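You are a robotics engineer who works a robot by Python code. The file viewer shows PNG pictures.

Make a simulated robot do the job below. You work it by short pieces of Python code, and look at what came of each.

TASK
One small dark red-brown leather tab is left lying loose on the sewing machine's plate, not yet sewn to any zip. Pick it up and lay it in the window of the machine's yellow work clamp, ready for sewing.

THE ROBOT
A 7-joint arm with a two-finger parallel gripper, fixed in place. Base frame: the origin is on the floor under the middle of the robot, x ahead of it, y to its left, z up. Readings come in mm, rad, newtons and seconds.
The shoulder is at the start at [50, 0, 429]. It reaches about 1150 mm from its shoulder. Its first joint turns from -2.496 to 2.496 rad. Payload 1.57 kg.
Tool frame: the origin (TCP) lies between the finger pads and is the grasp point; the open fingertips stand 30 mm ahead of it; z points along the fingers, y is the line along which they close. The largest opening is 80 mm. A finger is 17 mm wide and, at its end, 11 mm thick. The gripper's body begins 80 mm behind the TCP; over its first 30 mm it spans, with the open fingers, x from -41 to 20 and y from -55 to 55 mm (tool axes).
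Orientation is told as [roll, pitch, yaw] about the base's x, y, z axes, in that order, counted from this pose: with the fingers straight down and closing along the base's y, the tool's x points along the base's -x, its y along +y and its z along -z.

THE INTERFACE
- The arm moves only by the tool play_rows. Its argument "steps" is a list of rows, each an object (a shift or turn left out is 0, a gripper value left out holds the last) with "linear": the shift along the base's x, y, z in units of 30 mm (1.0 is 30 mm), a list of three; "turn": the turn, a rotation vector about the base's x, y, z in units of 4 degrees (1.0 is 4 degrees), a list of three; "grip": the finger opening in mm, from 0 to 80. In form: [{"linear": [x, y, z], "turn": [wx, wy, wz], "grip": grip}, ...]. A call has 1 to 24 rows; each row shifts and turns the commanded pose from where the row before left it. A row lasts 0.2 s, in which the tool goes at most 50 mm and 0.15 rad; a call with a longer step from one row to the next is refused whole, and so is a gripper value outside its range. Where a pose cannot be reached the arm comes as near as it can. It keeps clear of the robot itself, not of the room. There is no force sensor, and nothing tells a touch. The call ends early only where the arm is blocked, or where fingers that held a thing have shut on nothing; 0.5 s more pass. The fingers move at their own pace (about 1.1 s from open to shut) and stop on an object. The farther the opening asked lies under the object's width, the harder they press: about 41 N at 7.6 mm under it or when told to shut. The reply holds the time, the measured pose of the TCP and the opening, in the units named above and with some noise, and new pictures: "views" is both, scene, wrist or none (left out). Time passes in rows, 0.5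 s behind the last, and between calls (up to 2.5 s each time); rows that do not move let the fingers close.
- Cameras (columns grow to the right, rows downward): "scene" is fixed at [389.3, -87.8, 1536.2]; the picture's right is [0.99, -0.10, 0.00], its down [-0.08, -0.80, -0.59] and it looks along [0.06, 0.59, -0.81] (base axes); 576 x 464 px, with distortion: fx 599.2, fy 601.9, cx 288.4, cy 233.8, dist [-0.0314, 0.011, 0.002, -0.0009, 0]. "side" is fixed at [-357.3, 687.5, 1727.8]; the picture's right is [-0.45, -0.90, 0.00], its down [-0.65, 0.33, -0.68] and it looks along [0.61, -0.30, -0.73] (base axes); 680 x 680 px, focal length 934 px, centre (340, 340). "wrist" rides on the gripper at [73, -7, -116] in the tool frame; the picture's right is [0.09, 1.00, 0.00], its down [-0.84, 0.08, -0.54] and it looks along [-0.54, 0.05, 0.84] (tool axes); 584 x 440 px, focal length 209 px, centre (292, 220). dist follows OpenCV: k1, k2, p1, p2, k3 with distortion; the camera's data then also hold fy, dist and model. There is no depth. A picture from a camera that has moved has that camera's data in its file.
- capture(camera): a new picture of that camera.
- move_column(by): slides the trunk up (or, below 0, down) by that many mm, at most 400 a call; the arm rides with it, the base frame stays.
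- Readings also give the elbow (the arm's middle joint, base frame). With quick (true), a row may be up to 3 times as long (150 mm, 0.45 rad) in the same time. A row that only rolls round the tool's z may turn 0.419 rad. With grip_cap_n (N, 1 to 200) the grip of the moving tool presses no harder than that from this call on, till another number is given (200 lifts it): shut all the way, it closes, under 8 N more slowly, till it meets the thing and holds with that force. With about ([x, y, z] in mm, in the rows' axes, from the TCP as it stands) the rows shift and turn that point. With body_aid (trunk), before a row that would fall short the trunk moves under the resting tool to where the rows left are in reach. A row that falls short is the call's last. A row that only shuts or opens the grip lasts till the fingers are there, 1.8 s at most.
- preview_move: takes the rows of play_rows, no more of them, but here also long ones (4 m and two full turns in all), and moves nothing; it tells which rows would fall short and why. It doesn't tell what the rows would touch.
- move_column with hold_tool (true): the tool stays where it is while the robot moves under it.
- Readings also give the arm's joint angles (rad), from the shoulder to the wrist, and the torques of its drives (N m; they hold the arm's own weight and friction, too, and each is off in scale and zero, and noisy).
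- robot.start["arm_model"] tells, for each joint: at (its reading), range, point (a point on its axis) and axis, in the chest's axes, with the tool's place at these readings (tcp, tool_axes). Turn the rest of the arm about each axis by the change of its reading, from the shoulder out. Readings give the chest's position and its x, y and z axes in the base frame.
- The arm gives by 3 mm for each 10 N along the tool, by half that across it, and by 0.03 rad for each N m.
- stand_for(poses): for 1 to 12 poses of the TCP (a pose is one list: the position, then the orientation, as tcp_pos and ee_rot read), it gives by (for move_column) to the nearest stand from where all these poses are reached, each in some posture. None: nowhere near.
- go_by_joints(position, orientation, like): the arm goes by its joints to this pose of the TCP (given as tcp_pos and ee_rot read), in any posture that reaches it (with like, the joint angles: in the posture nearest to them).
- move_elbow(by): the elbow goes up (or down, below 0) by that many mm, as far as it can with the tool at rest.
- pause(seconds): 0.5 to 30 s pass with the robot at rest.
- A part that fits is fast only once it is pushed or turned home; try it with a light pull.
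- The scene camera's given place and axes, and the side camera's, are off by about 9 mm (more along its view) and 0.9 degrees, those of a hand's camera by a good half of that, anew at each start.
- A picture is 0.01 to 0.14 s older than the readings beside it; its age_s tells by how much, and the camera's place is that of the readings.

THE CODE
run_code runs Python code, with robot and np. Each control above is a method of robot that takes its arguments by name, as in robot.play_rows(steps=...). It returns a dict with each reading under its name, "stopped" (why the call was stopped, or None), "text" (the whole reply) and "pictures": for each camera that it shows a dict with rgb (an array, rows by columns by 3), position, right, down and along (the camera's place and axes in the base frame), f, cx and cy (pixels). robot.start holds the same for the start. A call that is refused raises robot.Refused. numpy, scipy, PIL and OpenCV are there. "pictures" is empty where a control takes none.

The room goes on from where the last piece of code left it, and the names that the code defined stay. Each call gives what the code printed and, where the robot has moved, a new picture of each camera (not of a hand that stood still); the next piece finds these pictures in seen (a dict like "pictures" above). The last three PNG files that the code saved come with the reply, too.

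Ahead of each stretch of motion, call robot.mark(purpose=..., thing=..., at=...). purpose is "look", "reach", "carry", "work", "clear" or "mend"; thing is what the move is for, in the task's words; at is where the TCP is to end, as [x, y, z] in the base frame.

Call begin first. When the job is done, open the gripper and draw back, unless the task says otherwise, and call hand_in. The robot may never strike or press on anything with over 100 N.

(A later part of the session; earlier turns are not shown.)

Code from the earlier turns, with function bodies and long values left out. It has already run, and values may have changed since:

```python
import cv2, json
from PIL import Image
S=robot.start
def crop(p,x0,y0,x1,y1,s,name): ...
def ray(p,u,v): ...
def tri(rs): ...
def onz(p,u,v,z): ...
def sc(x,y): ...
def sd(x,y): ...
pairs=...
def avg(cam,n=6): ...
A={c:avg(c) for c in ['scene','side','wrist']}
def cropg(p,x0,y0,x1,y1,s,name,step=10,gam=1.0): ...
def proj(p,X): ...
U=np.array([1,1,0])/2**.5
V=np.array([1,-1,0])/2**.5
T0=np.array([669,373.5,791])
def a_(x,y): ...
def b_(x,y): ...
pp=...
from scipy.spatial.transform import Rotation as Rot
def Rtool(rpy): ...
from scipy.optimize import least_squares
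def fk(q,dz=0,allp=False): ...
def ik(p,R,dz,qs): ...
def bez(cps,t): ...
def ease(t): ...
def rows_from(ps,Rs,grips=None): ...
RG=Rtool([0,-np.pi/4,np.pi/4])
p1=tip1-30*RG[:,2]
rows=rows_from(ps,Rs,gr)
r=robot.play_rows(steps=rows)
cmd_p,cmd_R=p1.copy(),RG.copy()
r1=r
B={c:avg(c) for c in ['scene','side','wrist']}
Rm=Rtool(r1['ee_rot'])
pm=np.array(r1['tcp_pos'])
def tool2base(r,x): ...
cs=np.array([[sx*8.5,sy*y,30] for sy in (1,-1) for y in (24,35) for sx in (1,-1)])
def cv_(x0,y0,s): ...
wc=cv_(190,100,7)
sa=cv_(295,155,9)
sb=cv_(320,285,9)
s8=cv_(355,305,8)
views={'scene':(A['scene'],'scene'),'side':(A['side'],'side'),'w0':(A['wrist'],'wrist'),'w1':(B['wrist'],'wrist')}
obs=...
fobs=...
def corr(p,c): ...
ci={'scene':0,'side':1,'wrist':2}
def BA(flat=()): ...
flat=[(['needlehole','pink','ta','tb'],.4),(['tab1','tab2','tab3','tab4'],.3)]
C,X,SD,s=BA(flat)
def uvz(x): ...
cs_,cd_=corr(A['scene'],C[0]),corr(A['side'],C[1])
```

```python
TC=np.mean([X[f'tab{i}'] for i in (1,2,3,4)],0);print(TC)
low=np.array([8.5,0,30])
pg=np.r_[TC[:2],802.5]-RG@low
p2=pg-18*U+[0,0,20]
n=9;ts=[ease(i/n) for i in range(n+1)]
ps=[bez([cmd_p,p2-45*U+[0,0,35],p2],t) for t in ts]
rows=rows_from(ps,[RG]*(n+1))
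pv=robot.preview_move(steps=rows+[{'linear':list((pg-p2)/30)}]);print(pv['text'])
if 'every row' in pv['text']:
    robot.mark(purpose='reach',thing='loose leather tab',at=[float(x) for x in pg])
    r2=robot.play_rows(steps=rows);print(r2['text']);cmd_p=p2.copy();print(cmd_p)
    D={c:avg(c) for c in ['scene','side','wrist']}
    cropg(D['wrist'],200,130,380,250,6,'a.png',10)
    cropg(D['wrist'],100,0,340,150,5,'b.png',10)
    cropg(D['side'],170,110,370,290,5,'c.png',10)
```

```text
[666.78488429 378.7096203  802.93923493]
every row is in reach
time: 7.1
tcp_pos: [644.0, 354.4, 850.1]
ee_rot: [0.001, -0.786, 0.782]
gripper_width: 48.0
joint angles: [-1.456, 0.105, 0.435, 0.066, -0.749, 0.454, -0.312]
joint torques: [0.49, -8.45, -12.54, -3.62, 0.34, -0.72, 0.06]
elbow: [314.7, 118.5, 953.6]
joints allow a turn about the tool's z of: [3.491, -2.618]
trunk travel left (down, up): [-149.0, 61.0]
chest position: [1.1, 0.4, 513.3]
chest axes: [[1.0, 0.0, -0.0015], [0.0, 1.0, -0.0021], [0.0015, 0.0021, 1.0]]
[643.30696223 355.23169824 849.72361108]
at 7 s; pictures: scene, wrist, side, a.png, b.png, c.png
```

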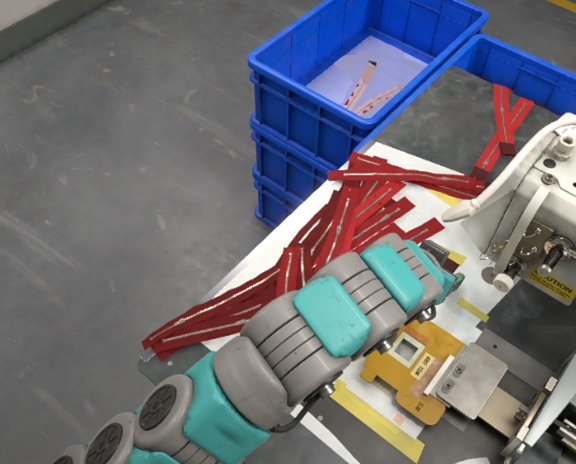

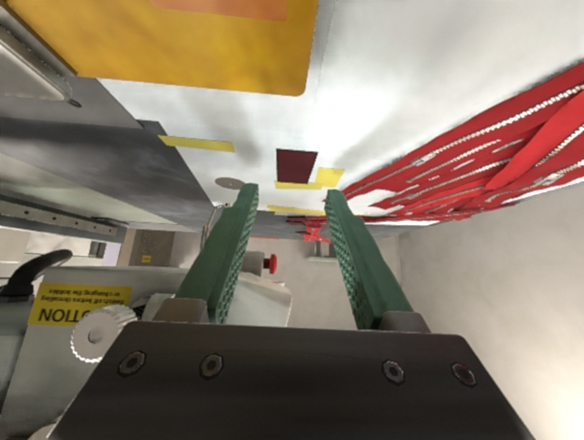

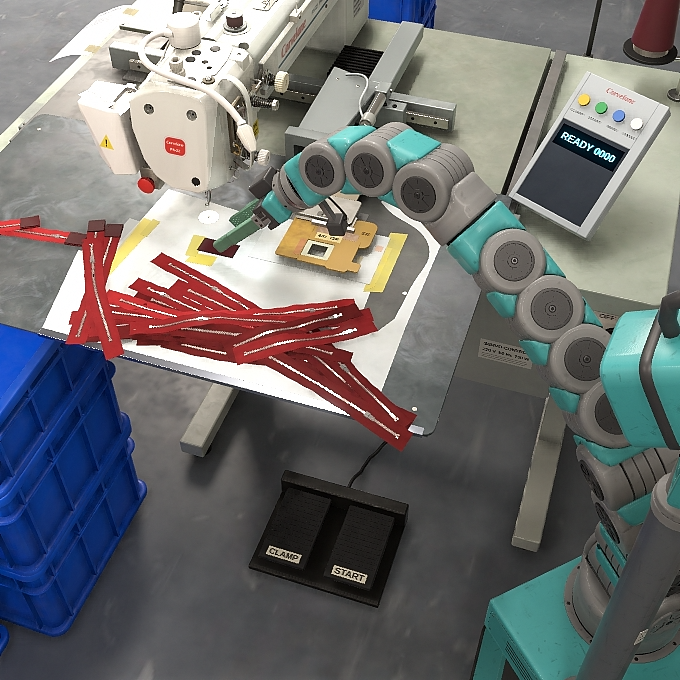

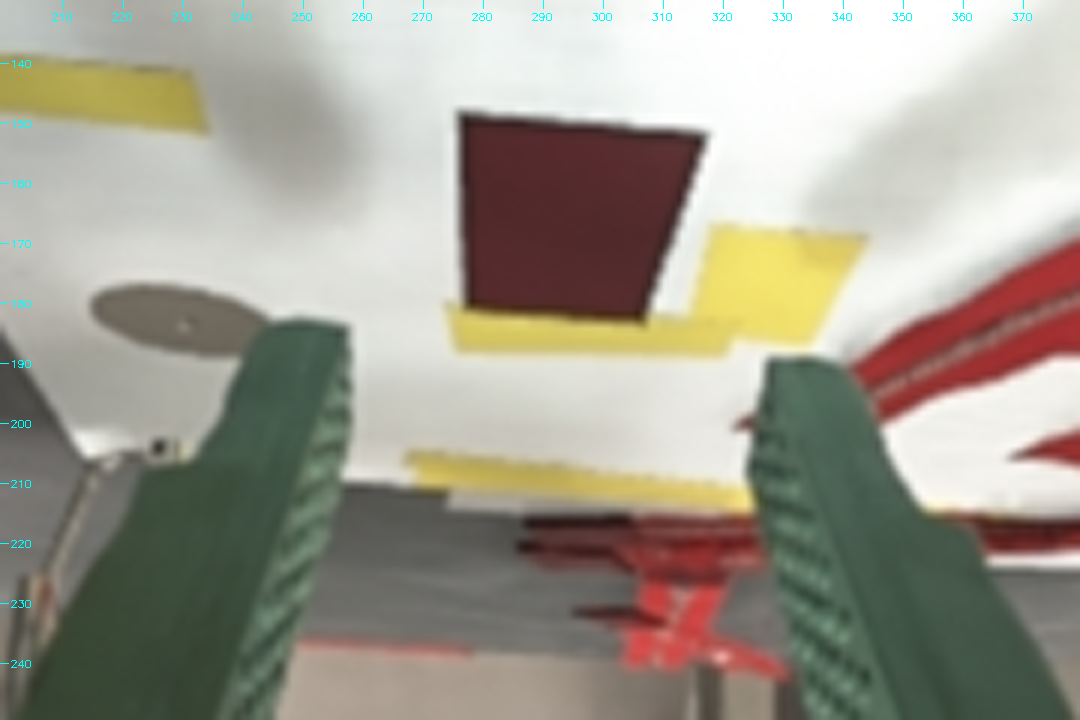

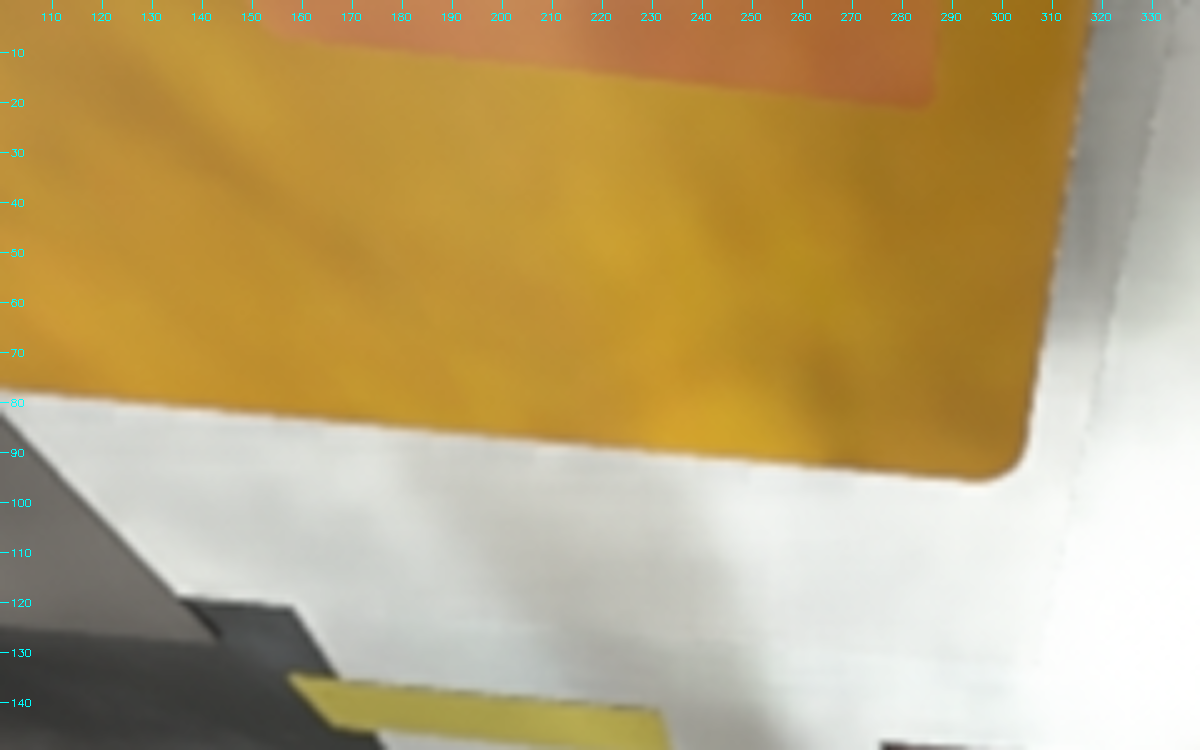

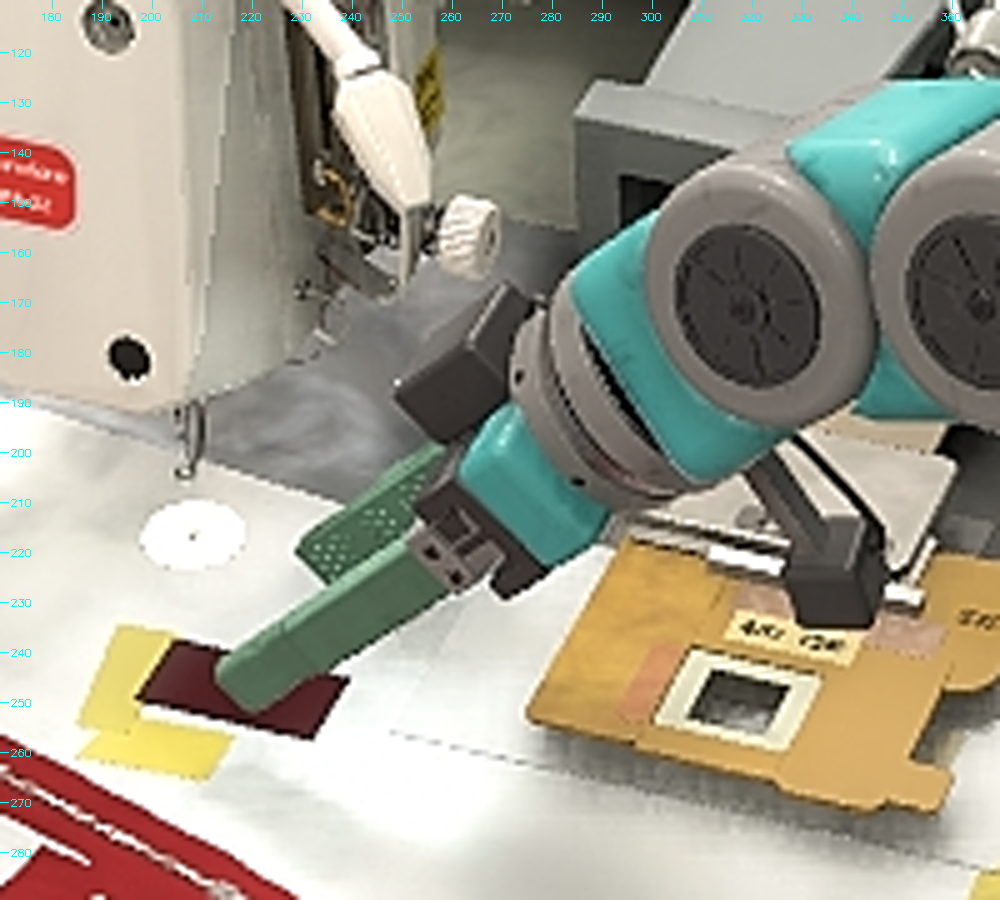

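```python
wa=cv_(200,130,6);wb=cv_(100,0,5);sc5=cv_(170,110,5);w35=cv_(140,20,3.5)
views['w2']=(D['wrist'],'wrist')
obs=[o for o in obs if o[1]!='ycorner']
for k,xy in {'tab1':(646,325),'tab2':(466,308),'tab3':(459,113),'tab4':(711,134),'ta':(212,136),'tb':(194,72),'needlehole':(184,324),'y1':(869,236),'y2':(812,346),'y3':(713,223),'y4':(455,352),'y5':(445,302)}.items():
    obs.append(('w2',k,wa(*xy),.5))
obs+=[('w2','tc',wb(287,673),.5),('w2','td',wb(334,727),.5),('w2','pc',wb(294,607),.5)]
obs+=[('w1','y1',wc(804,591),.5),('w1','y2',wc(795,649),.5),('w1','y3',wc(713,583),.5),('w1','y4',wc(566,652),.5),('w1','tc',wc(183,488),.5),('w1','td',wc(198,518),.6),('w1','pc',wc(207,467),.5)]
obs+=[('scene','y1',sc(333,199),.5),('scene','y2',sc(395,113),.5),('scene','y3',sc(388,238),.5),('scene','y4',sc(584,187),.5),('scene','y5',sc(559,232),.5),('scene','tc',sc(677,512),.5),('scene','td',sc(698,487),.5),('scene','pc',sc(628,532),.5)]
obs+=[('side','y1',sd(160,481),.6),('side','y2',sd(25,459),.6),('side','y3',sd(186,436),.6),('side','y4',sd(70,324),.6),('side','tc',sd(410,225),.6),('side','td',sd(380,218),.6),('side','pc',sd(448,253),.6)]
fobs+=[('side',r2,[8,34,30],sc5(252,714),1),('side',r2,[-8,33,30],sc5(214,672),1),('side',r2,[-8.5,-24,30],sc5(294,548),.8)]
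flat=[(['needlehole','pink','ta','tb','tc','td','pc','y1','y2','y3','y4','y5'],.3),(['tab1','tab2','tab3','tab4'],.4)]
C,X,SD,s=BA(flat);print(C.round(2),np.sqrt(np.mean(s.fun**2)))
for k in X: 
    if not k.endswith('_h') or 'lamp' in k: print(k,X[k].round(1),uvz(X[k]).round(1),SD[k].round(1))
cv={k:corr(p,C[ci[c]]) for k,(p,c) in views.items()}
for v,rd,t,uv,sg in fobs: print(v,t,(proj(cv[v],tool2base(rd,t))[0]-uv).round(1))
cropg(D['wrist'],265,140,335,195,14,'a.png',5,0.6)
cropg(D['wrist'],235,175,355,235,9,'b.png',5,0.7)
```

```text
[[-4.45 -8.93 -5.63  0.34  0.44 -0.64]
 [-1.9  -2.78  2.77 -0.11  0.09 -0.04]
 [-0.77  0.45  8.8   0.51  0.07  0.67]] 0.5305529379390787
f1 [586.9 282.  812.6] [-122.8    6.6   21.6] [1.  0.8 1. ]
f2 [612.4 256.5 812.5] [-122.7   42.7   21.5] [1.2 0.8 1. ]
f3 [583.2 228.3 813.5] [-163.4   42.    22.5] [0.9 0.7 0.9]
f4 [558.2 252.8 813.3] [-163.7    7.    22.3] [1.1 0.8 1. ]
hole [711.2 252.8 802.1] [-55.6 115.2  11.1] [1.2 0.8 1.3]
l1 [610.9 248.  814.4] [-129.8   47.7   23.4] [1.  0.8 1. ]
l2 [620.9 237.9 814.7] [-129.9   61.9   23.7] [1.1 0.8 1. ]
l3 [592.5 210.1 814.3] [-169.6   61.5   23.3] [1.  0.7 1. ]
l4 [582.7 219.9 814.1] [-169.6   47.6   23.1] [1.  0.7 1. ]
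lampcollar_h [ 648.   332.9 1017.1] [-43.6  13.9 226.1] [4.  3.3 4.6]
lamptip_h [615.1 331.9 992.5] [-67.5  -8.6 201.5] [3.9 3.2 4.7]
needlehole [742.6 366.4 799.9] [47.1 57.   8.9] [1.2 0.9 0.7]
pc [693.7 286.5 800. ] [-44.1  79.    9. ] [1.  0.7 0.7]
pink [559.6 166.2 800. ] [-223.9   69.3    9. ] [0.9 0.8 0.7]
ta [686.4 333.8 800. ] [-15.8  40.3   9. ] [1.  0.7 0.7]
tab1 [677.8 409.8 800.3] [ 31.8 -19.4   9.3] [1.  0.9 0.7]
tab2 [698.6 389.4 800.2] [32.2  9.7  9.2] [1.  0.9 0.8]
tab3 [658.2 348.7 800.4] [-25.2  10.    9.4] [0.9 0.7 0.7]
tab4 [637.3 369.1 800.5] [-25.5 -19.3   9.5] [0.8 0.8 0.7]
tb [677.5 325.8 799.8] [-27.7  39.7   8.8] [1.  0.7 0.7]
tc [709.6 290.4 799.9] [-30.1  87.5   8.9] [1.1 0.7 0.7]
td [718.  298.6 800.1] [-18.3  87.6   9.1] [1.1 0.7 0.7]
w1 [586.  271.8 811.7] [-130.6   13.2   20.7] [0.9 0.7 0.9]
w2 [601.9 255.2 811.9] [-131.1   36.2   20.9] [0.9 0.7 0.9]
w3 [584.6 238.  812.2] [-155.5   36.2   21.2] [0.9 0.7 0.9]
w4 [568.3 254.5 811.9] [-155.4   12.9   20.9] [0.9 0.7 0.9]
y1 [635.3 403.5 800. ] [ -2.6 -45.1   9. ] [0.8 0.9 0.7]
y2 [661.9 434.2 799.8] [ 37.9 -47.9   8.8] [0.9 1.  0.7]
y3 [650.1 388.6 799.9] [ -2.7 -24.    8.9] [0.9 0.8 0.7]
y4 [713.4 401.6 799.9] [51.2 11.5  8.9] [1.1 0.9 0.7]
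y5 [700.5 386.4 799.9] [31.4 13.2  8.9] [1.2 1.  0.7]
side [8.5, -24, 30] [ 0.3 -0.2]
side [-8.5, -24, 30] [ 0.1 -0.2]
side [8, 34, 30] [ 0.6 -0.8]
side [-8, 33, 30] [ 0.7 -0.9]
scene [-8.5, -24, 30] [-0.3 -0.9]
scene [0, -51, 30] [-0.1  0.4]
scene [0, 40, 30] [-0.1  0.7]
side [0, 50, 30] [-2.9 -1.1]
w1 [8.5, -25, 30] [-1.6  0.7]
w1 [8.5, 25, 30] [-1.3  0.6]
w0 [8.5, -41, 30] [ 1.1 -0.5]
w0 [8.5, 41, 30] [ 0.9 -1. ]
side [8, 34, 30] [-0.4  0.5]
side [-8, 33, 30] [-0.4  0.9]
side [-8.5, -24, 30] [-1.   1.3]
at 7 s; pictures: a.png, b.png
```

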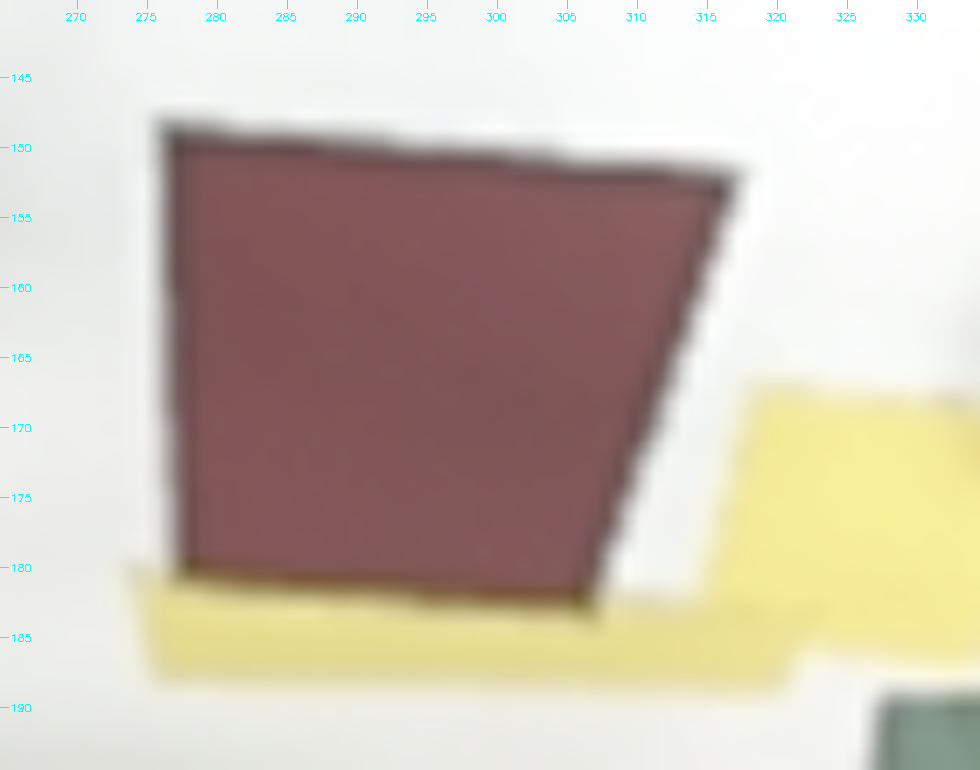

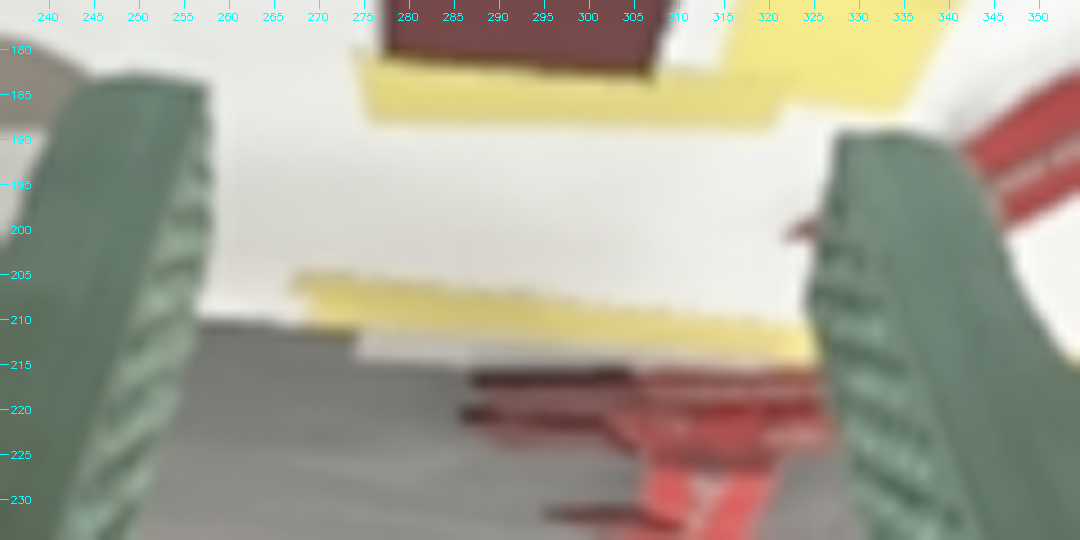

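```python
for rd,p in ((S,A['wrist']),(r1,B['wrist']),(r2,D['wrist'])):
    R=Rtool(rd['ee_rot']);print(((p['position']-rd['tcp_pos'])@R).round(2),(p['right']@R).round(4),(p['along']@R).round(4))
c=robot.capture(camera='wrist');print(c.keys(),c['text'])
for i in range(3):
    c=robot.capture(camera='wrist');print(c['pictures']['wrist']['position'],c.get('tcp_pos'))
p=cv['w2']
for gap in (49,50,51):
    o,d1=ray(p,257.7,184);o,d2=ray(p,327.7,189.3)
    d1=d1/(d1@RG[:,2]);d2=d2/(d2@RG[:,2]);k=gap/np.linalg.norm(d1-d2)
    print(gap,uvz(o+k*d1).round(1),uvz(o+k*d2).round(1))
print(uvz(tool2base(r2,low)[0]),uvz(cmd_p+RG@low))
```

```text
[  72.32   -7.34 -116.92] [ 9.240e-02  9.957e-01 -5.000e-04] [-0.5402  0.0506  0.8401]
[  72.66   -5.43 -114.5 ] [ 9.290e-02  9.957e-01 -6.000e-04] [-0.5385  0.0507  0.8411]
[  72.1    -7.05 -116.35] [ 0.0914  0.9958 -0.0011] [-0.5393  0.0504  0.8405]
dict_keys(['stopped', 'text', 'taken', 'pictures']) taken
[554.5 255.4 881.3] None
[554.5 255.4 881.3] None
[554.5 255.4 881.3] None
49 [-19.2  21.1  34. ] [-19.1 -27.9  34.1]
50 [-16.4  21.5  32.9] [-16.3 -28.5  33. ]
51 [-13.7  21.8  31.8] [-13.5 -29.2  31.9]
[-15.96422838  -4.15021272  31.88555405] [-15.8825655   -5.25008118  31.5       ]
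at 7 s; pictures: none, as the robot has not moved
```

```python
p3=cmd_p+19*U-1.0*V+[0,0,-23]
n=6;ts=[ease(i/n) for i in range(n+1)]
ps=[bez([cmd_p,p3-3*U+[0,0,8],p3],t) for t in ts]
rows=rows_from(ps,[RG]*(n+1),[None,40]+[None]*(n-1))
robot.mark(purpose='reach',thing='loose leather tab',at=[float(x) for x in p3])
r3=robot.play_rows(steps=rows);print(r3['text']);cmd_p=p3.copy();print(cmd_p)
E={c:avg(c) for c in ['side','wrist']}
print(E['wrist']['position']-D['wrist']['position'],p3-p2)
cropg(E['wrist'],235,150,355,230,9,'a.png',5,0.8)
cropg(E['side'],180,200,280,280,10,'b.png',10)
```

```text
time: 8.5
tcp_pos: [658.0, 369.2, 826.8]
ee_rot: [0.001, -0.786, 0.782]
gripper_width: 40.1
joint angles: [-1.456, 0.127, 0.45, 0.059, -0.702, 0.442, -0.337]
joint torques: [-0.07, -9.39, -13.42, -4.4, 0.5, -0.54, 0.08]
elbow: [322.5, 137.5, 936.3]
joints allow a turn about the tool's z of: [3.491, -2.618]
trunk travel left (down, up): [-149.0, 61.0]
chest position: [1.2, 0.5, 513.3]
chest axes: [[1.0, 0.0, -0.0016], [0.0, 1.0, -0.0023], [0.0016, 0.0023, 1.0]]
[656.03488429 369.37383386 826.72361108]
[ 13.9  13.3 -24.3] [ 12.72792206  14.14213562 -23.        ]
at 9 s; pictures: scene, wrist, side, a.png, b.png
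```

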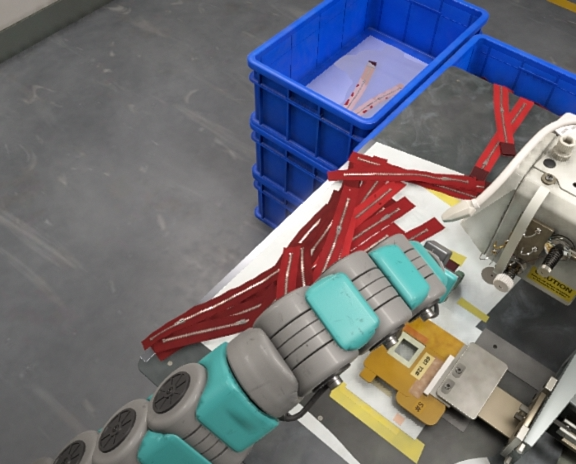

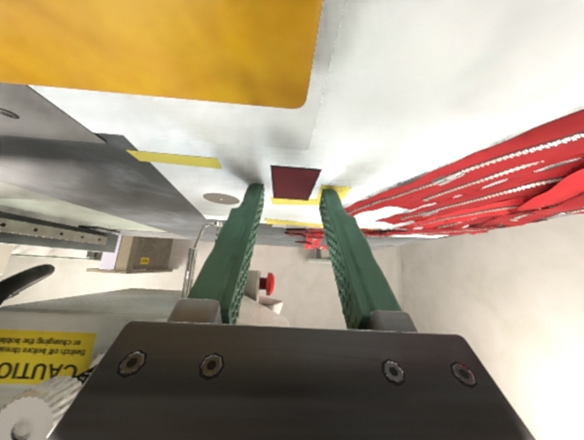

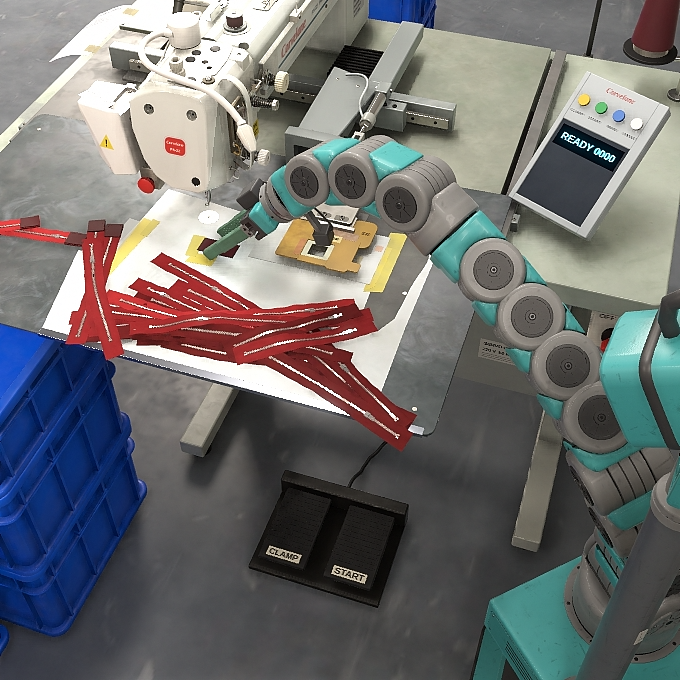

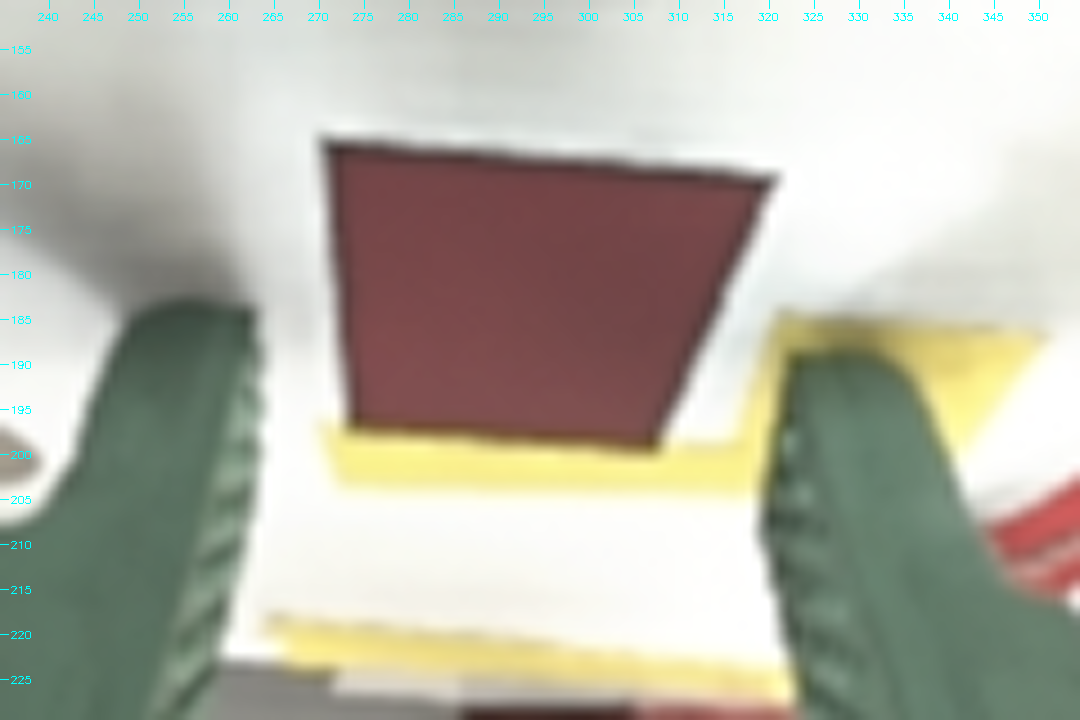

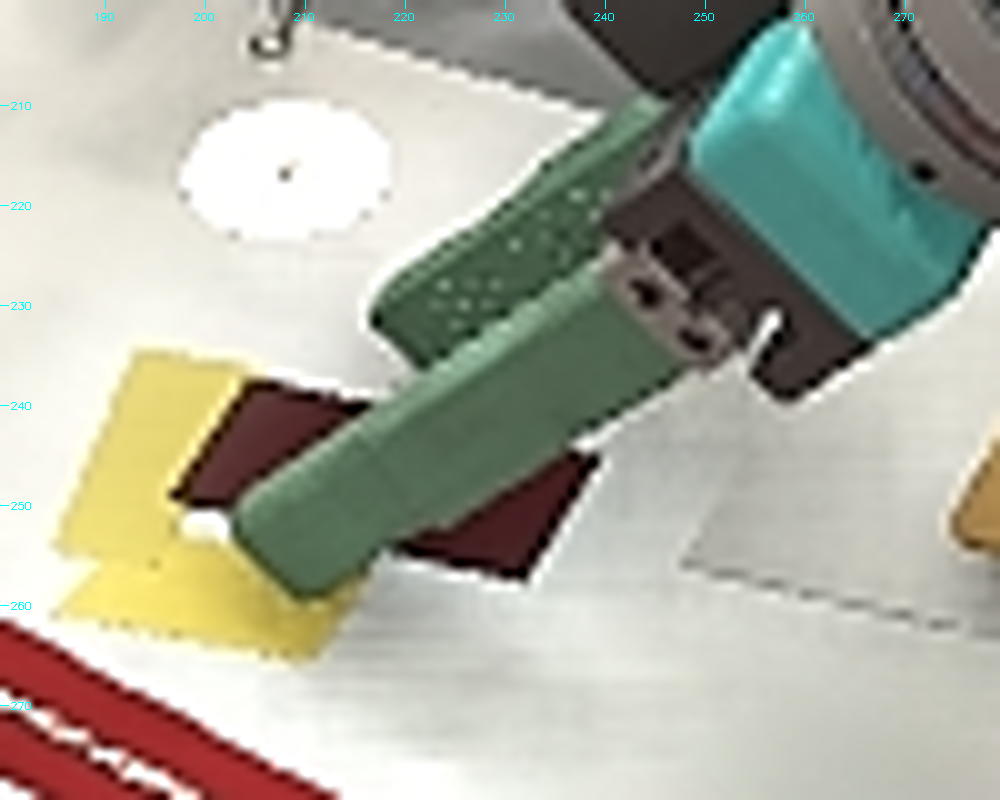

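```python
w9=cv_(235,150,9)
o3={'tab1':w9(660,453),'tab2':w9(349,431),'tab3':w9(319,136),'tab4':w9(781,174),'y1':w9(1055,332),'y3':w9(779,310),'y4':w9(336,486),'y5':w9(318,423),'ta':(221.5,168.3),'tb':(217.5,158.2),'tc':(125.5,150.3),'td':(139,160)}
views['w3']=(E['wrist'],'wrist')
pw=corr(E['wrist'],C[2])
for k,uv in o3.items(): print(k,(proj(pw,X[k])[0]-uv).round(1))
def pnp(p,o):
    f=lambda c:np.r_[(proj(corr(p,c),np.array([X[k] for k in o]))-np.array(list(o.values()))).ravel()/.5,c/np.array([2,2,2,.3,.3,.3])]
    c=least_squares(f,np.zeros(6)).x;return corr(p,c),c
p,c=pnp(pw,o3);print(c.round(2))
for gap in (41,42,43,43.7):
    o,d1=ray(p,262.9,184);o,d2=ray(p,322.3,188.8)
    d1=d1/(d1@RG[:,2]);d2=d2/(d2@RG[:,2]);k=gap/np.linalg.norm(d1-d2)
    print(gap,uvz(o+k*d1).round(1),uvz(o+k*d2).round(1))
def shift(a,b,x0,y0,x1,y1):
    ga=cv2.cvtColor(a['rgb'],cv2.COLOR_RGB2GRAY).astype(np.float32);gb=cv2.cvtColor(b['rgb'],cv2.COLOR_RGB2GRAY).astype(np.float32)
    W=np.array([[1,0,x0],[0,1,y0]],np.float32)
    cc,W=cv2.findTransformECC(ga[y0:y1,x0:x1],gb,W,cv2.MOTION_TRANSLATION,(3,100,1e-5),None,3)
    return (W[:,2]-[x0,y0]).round(2),round(cc,3)
im=np.vstack([D['wrist']['rgb'][200:300,240:460],E['wrist']['rgb'][200:300,240:460]])
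Image.fromarray(cv2.resize(im,None,fx=5,fy=5,interpolation=cv2.INTER_CUBIC)).save('a.png')
print(E['wrist']['along'],D['wrist']['along'])
```

```text
tab1 [2.  1.6]
tab2 [2.2 1.6]
tab3 [3.7 3.3]
tab4 [2.6 2.9]
y1 [1.9 2.2]
y3 [2.7 2.2]
y4 [2.1 1.5]
y5 [1.6 1.5]
ta [3.  2.3]
tb [2.8 2.6]
tc [3.4 1.5]
td [3.5 2.6]
[ 1.63  1.56  0.33  0.04 -0.01  0.2 ]
41 [-1.5 16.  11.5] [ -1.2 -25.   11.9]
42 [ 1.7 16.3 10.2] [  2.1 -25.7  10.5]
43 [ 5.  16.7  8.9] [  5.3 -26.3   9.2]
43.7 [ 7.3 16.9  8. ] [  7.6 -26.8   8.3]
[ 0.6563  0.724  -0.2121] [ 0.6562  0.724  -0.2124]
at 9 s; pictures: a.png
```

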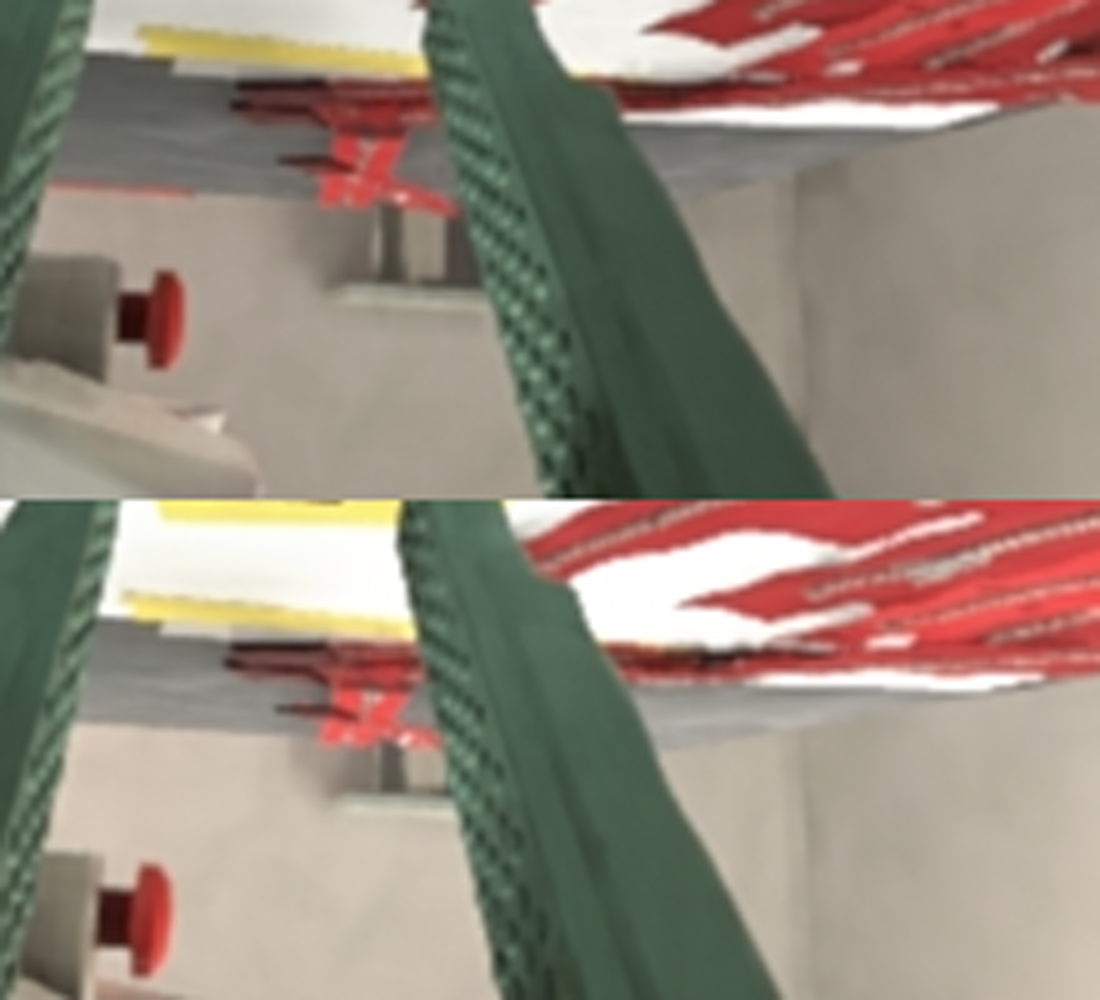

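```python
d=np.array([0,0,-2.0])-0.5*U
robot.mark(purpose='reach',thing='loose leather tab',at=[float(x) for x in cmd_p+d])
r4=robot.play_rows(steps=[{'linear':list(d/60)}]*2);print(r4['text']);cmd_p=cmd_p+d;print(cmd_p)
F={c:avg(c) for c in ['side','wrist']}
def cmp(a,b):
    for nm,bx in {'tab':(266,160,318,204),'far':(300,252,322,268),'clamp':(270,80,320,118),'tape':(120,130,230,175),'farL':(90,240,180,280),'zips':(420,130,560,200)}.items():
        try: print(nm,shift(a['wrist'],b['wrist'],*bx))
        except Exception as e: print(nm,'fail')
    for nm,bx in {'wristlink':(292,168,322,198),'link2':(335,165,365,195)}.items():
        print(nm,shift(a['side'],b['side'],*bx))
cmp(E,F)
cropg(F['wrist'],235,150,355,230,9,'a.png',5,0.8)
```

```text
time: 9.2
tcp_pos: [656.9, 369.1, 827.0]
ee_rot: [-0.001, -0.791, 0.782]
gripper_width: 39.9
joint angles: [-1.452, 0.119, 0.452, 0.07, -0.724, 0.433, -0.321]
joint torques: [1.17, -5.01, -7.58, -0.48, -0.14, 3.73, 0.16]
elbow: [324.2, 131.0, 936.3]
joints allow a turn about the tool's z of: [3.491, -2.618]
trunk travel left (down, up): [-149.0, 61.0]
chest position: [1.1, 0.4, 513.5]
chest axes: [[1.0, 0.0, -0.0014], [0.0, 1.0, -0.0021], [0.0014, 0.0021, 1.0]]
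[655.6813309  369.02028047 824.72361108]
tab (array([0.51, 1.18]), 0.992)
far (array([ 0.14, -1.27]), 0.993)
clamp (array([1.1 , 4.93]), 0.997)
tape (array([1.74, 1.51]), 0.998)
farL (array([ 0.83, -1.44]), 0.997)
zips (array([-0.76,  2.07]), 0.985)
wristlink (array([1.88, 1.39]), 0.986)
link2 (array([2.15, 1.35]), 0.976)
at 9 s; pictures: scene, wrist, side, a.png
```

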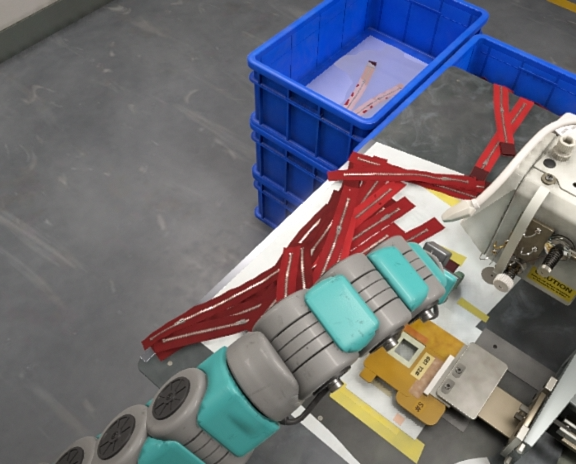

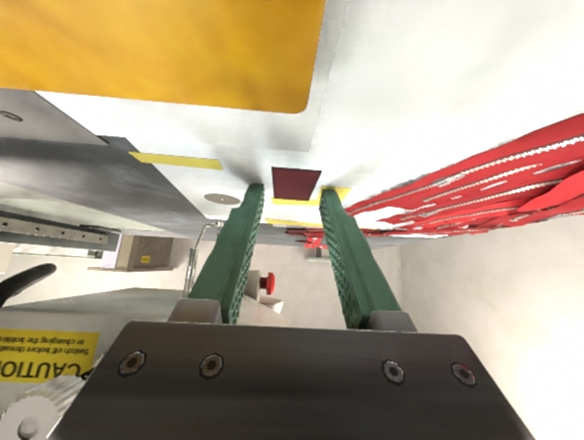

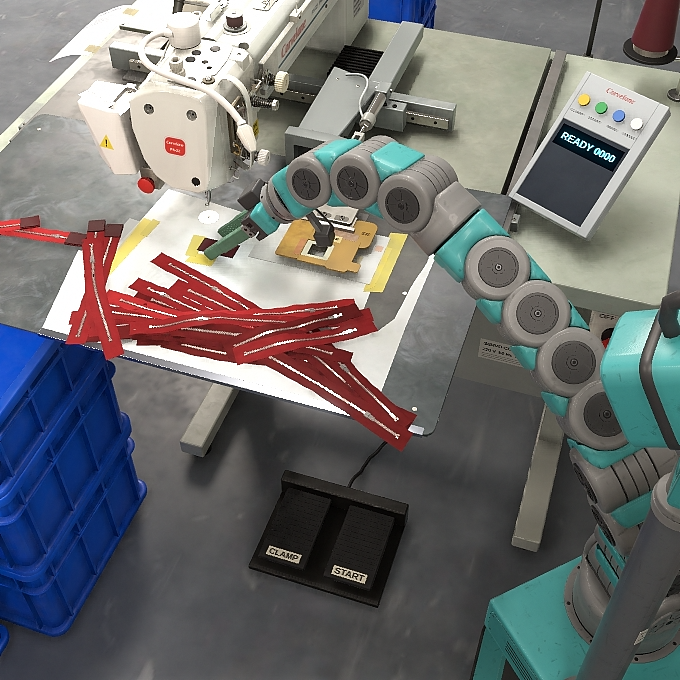

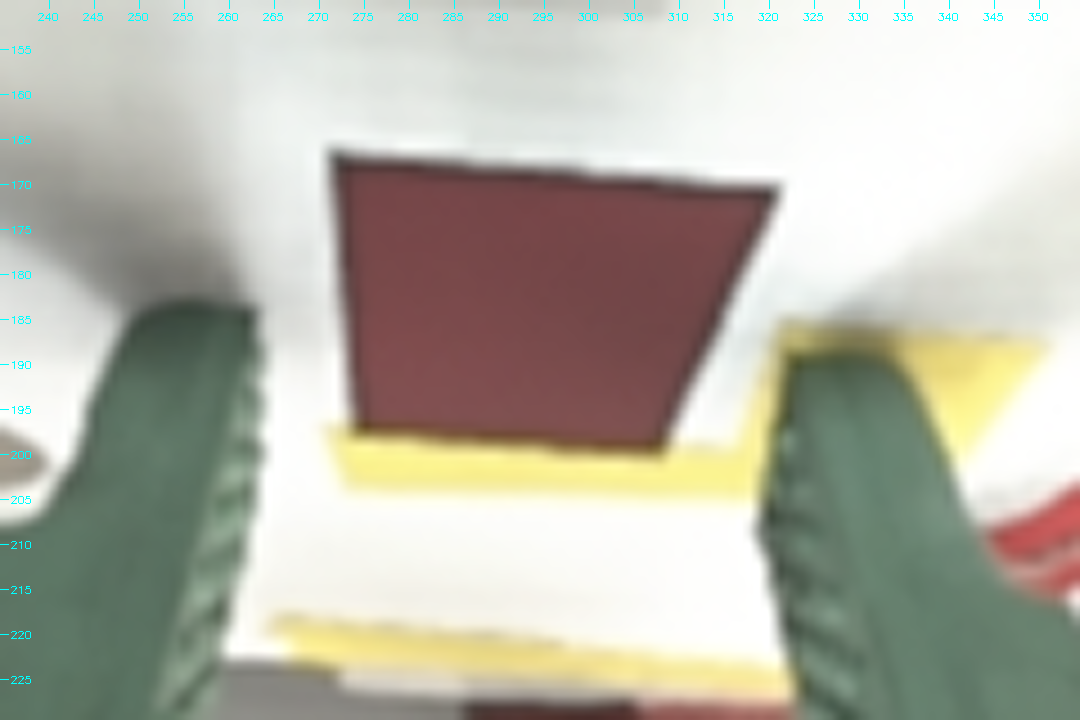

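```python
robot.mark(purpose='reach',thing='loose leather tab',at=[float(x) for x in cmd_p])
r5=robot.play_rows(steps=[{'grip':0},{},{}],grip_cap_n=8);print(r5['text'])
G={c:avg(c) for c in ['side','wrist']}
cropg(G['wrist'],235,150,355,230,9,'a.png',5,0.8)
cropg(G['side'],180,200,280,280,10,'b.png',10)
```

```text
time: 12.8
tcp_pos: [655.9, 369.4, 826.7]
ee_rot: [0.0, -0.788, 0.785]
gripper_width: 2.6
joint angles: [-1.452, 0.12, 0.45, 0.066, -0.714, 0.436, -0.33]
joint torques: [-0.17, -2.07, -7.56, 3.15, 0.23, 0.73, 0.11]
elbow: [324.2, 131.9, 939.4]
joints allow a turn about the tool's z of: [3.491, -2.618]
trunk travel left (down, up): [-149.0, 61.0]
chest position: [0.7, 0.2, 513.4]
chest axes: [[1.0, 0.0001, -0.0007], [-0.0001, 1.0, -0.0017], [0.0007, 0.0017, 1.0]]
at 13 s; pictures: scene, wrist, side, a.png, b.png
```

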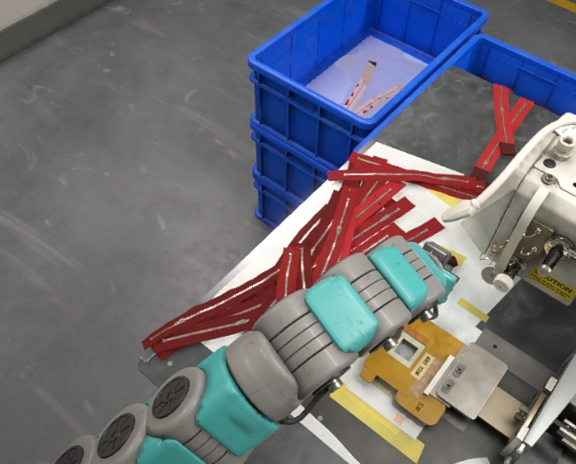

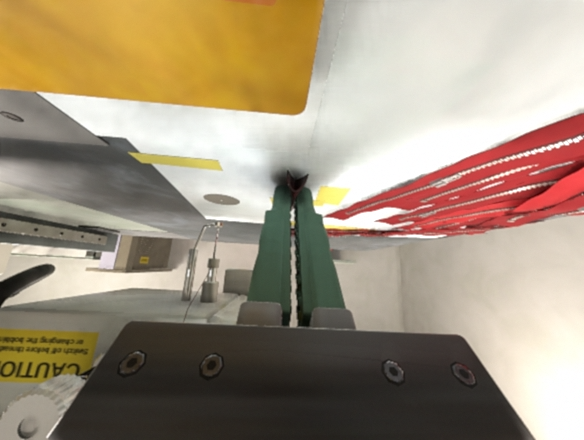

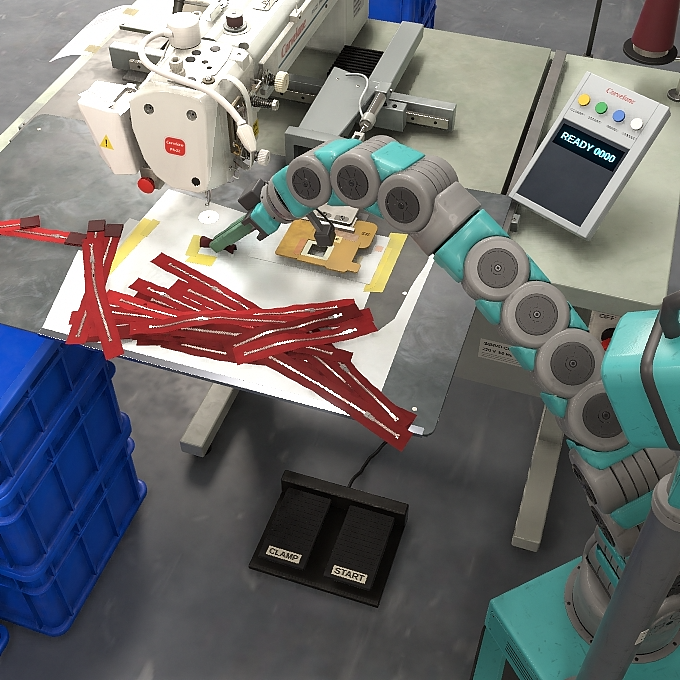

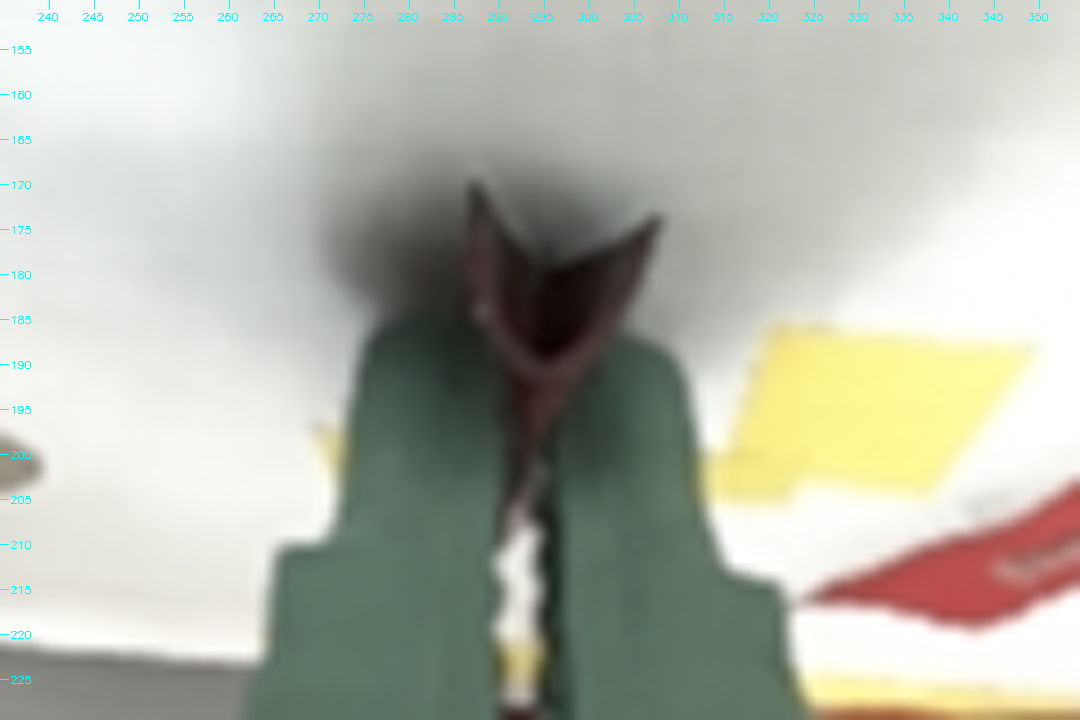

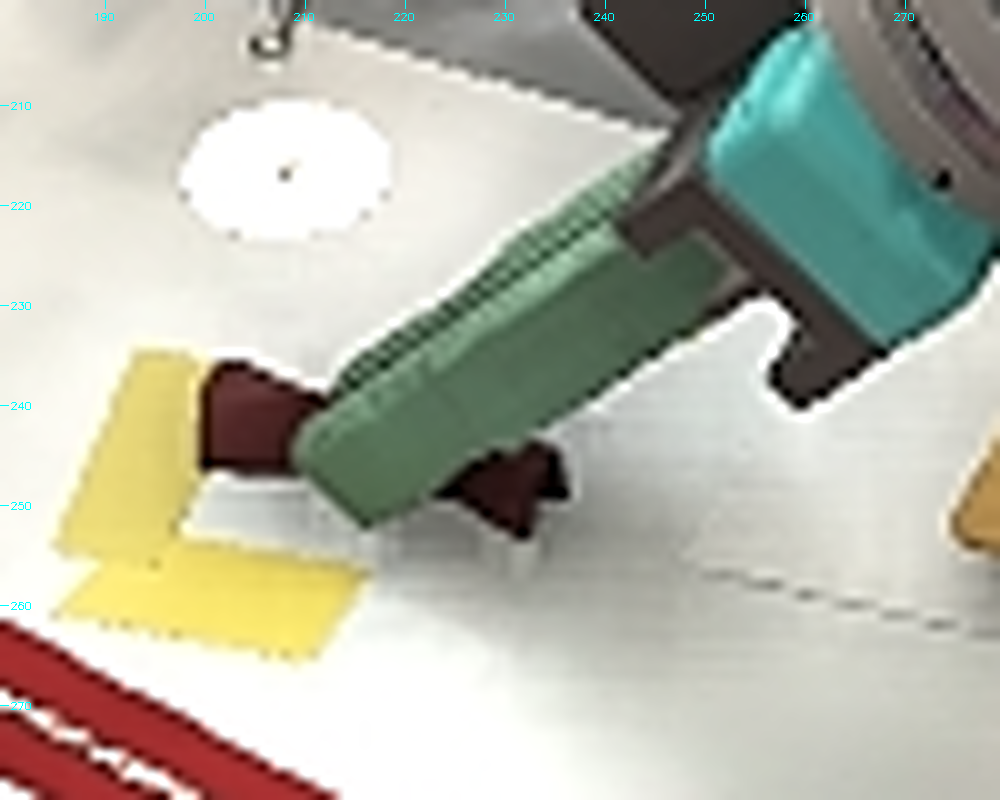

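```python
TC=np.mean([X[f'tab{i}'] for i in (1,2,3,4)],0);WC=np.mean([X[f'{a}{i}'] for i in (1,2,3,4) for a in 'wf'],0)
pgrasp=cmd_p.copy()
pplace=pgrasp+np.r_[(WC-TC)[:2],12.6+1.6+0.8];print(WC,pplace)
p6=pplace+[0,0,10]
n=12;ts=[ease(i/n) for i in range(n+1)]
ps=[bez([cmd_p,cmd_p-16*U+[0,0,42],p6+35*U-5*V+[0,0,22],p6],t) for t in ts]
print([uvz(p+RG@low).round().tolist() for p in ps])
rows=rows_from(ps,[RG]*(n+1))
pv=robot.preview_move(steps=rows+[{'linear':[0,0,-.35]}]);print(pv['text'])
if 'every row' in pv['text']:
    robot.mark(purpose='carry',thing='leather tab to the window of the yellow work clamp',at=[float(x) for x in pplace])
    r6=robot.play_rows(steps=rows);print(r6['text']);cmd_p=p6.copy();print(cmd_p)
    H={c:avg(c) for c in ['scene','side','wrist']}
    cropg(H['wrist'],225,130,365,230,8,'a.png',5,0.8)
    cropg(H['side'],270,195,380,285,10,'b.png',10)
    cropg(H['scene'],355,305,465,415,9,'c.png',10)
```

```text
[585.18271465 254.87340599 812.45523783] [572.86630708 244.67236051 839.72361108]
[[3.0, -6.0, 6.0], [2.0, -6.0, 9.0], [-2.0, -6.0, 15.0], [-10.0, -5.0, 24.0], [-23.0, -2.0, 32.0], [-42.0, 2.0, 39.0], [-64.0, 7.0, 43.0], [-86.0, 12.0, 44.0], [-107.0, 16.0, 43.0], [-124.0, 20.0, 40.0], [-135.0, 22.0, 36.0], [-142.0, 23.0, 33.0], [-144.0, 23.0, 32.0]]
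every row is in reach
time: 15.6
tcp_pos: [573.6, 245.0, 851.0]
ee_rot: [0.0, -0.784, 0.786]
gripper_width: 2.6
joint angles: [-1.19, -0.058, 0.447, 0.269, -1.014, 0.415, -0.021]
joint torques: [-0.48, -6.07, -10.45, -1.54, 0.12, -0.88, 0.15]
elbow: [279.0, -44.2, 967.3]
joints allow a turn about the tool's z of: [3.665, -3.142]
trunk travel left (down, up): [-149.0, 61.0]
chest position: [0.8, 1.4, 512.4]
chest axes: [[1.0, 0.0001, -0.0011], [-0.0001, 1.0, -0.001], [0.0011, 0.001, 1.0]]
[572.86630708 244.67236051 849.72361108]
at 16 s; pictures: scene, wrist, side, a.png, b.png, c.png
```

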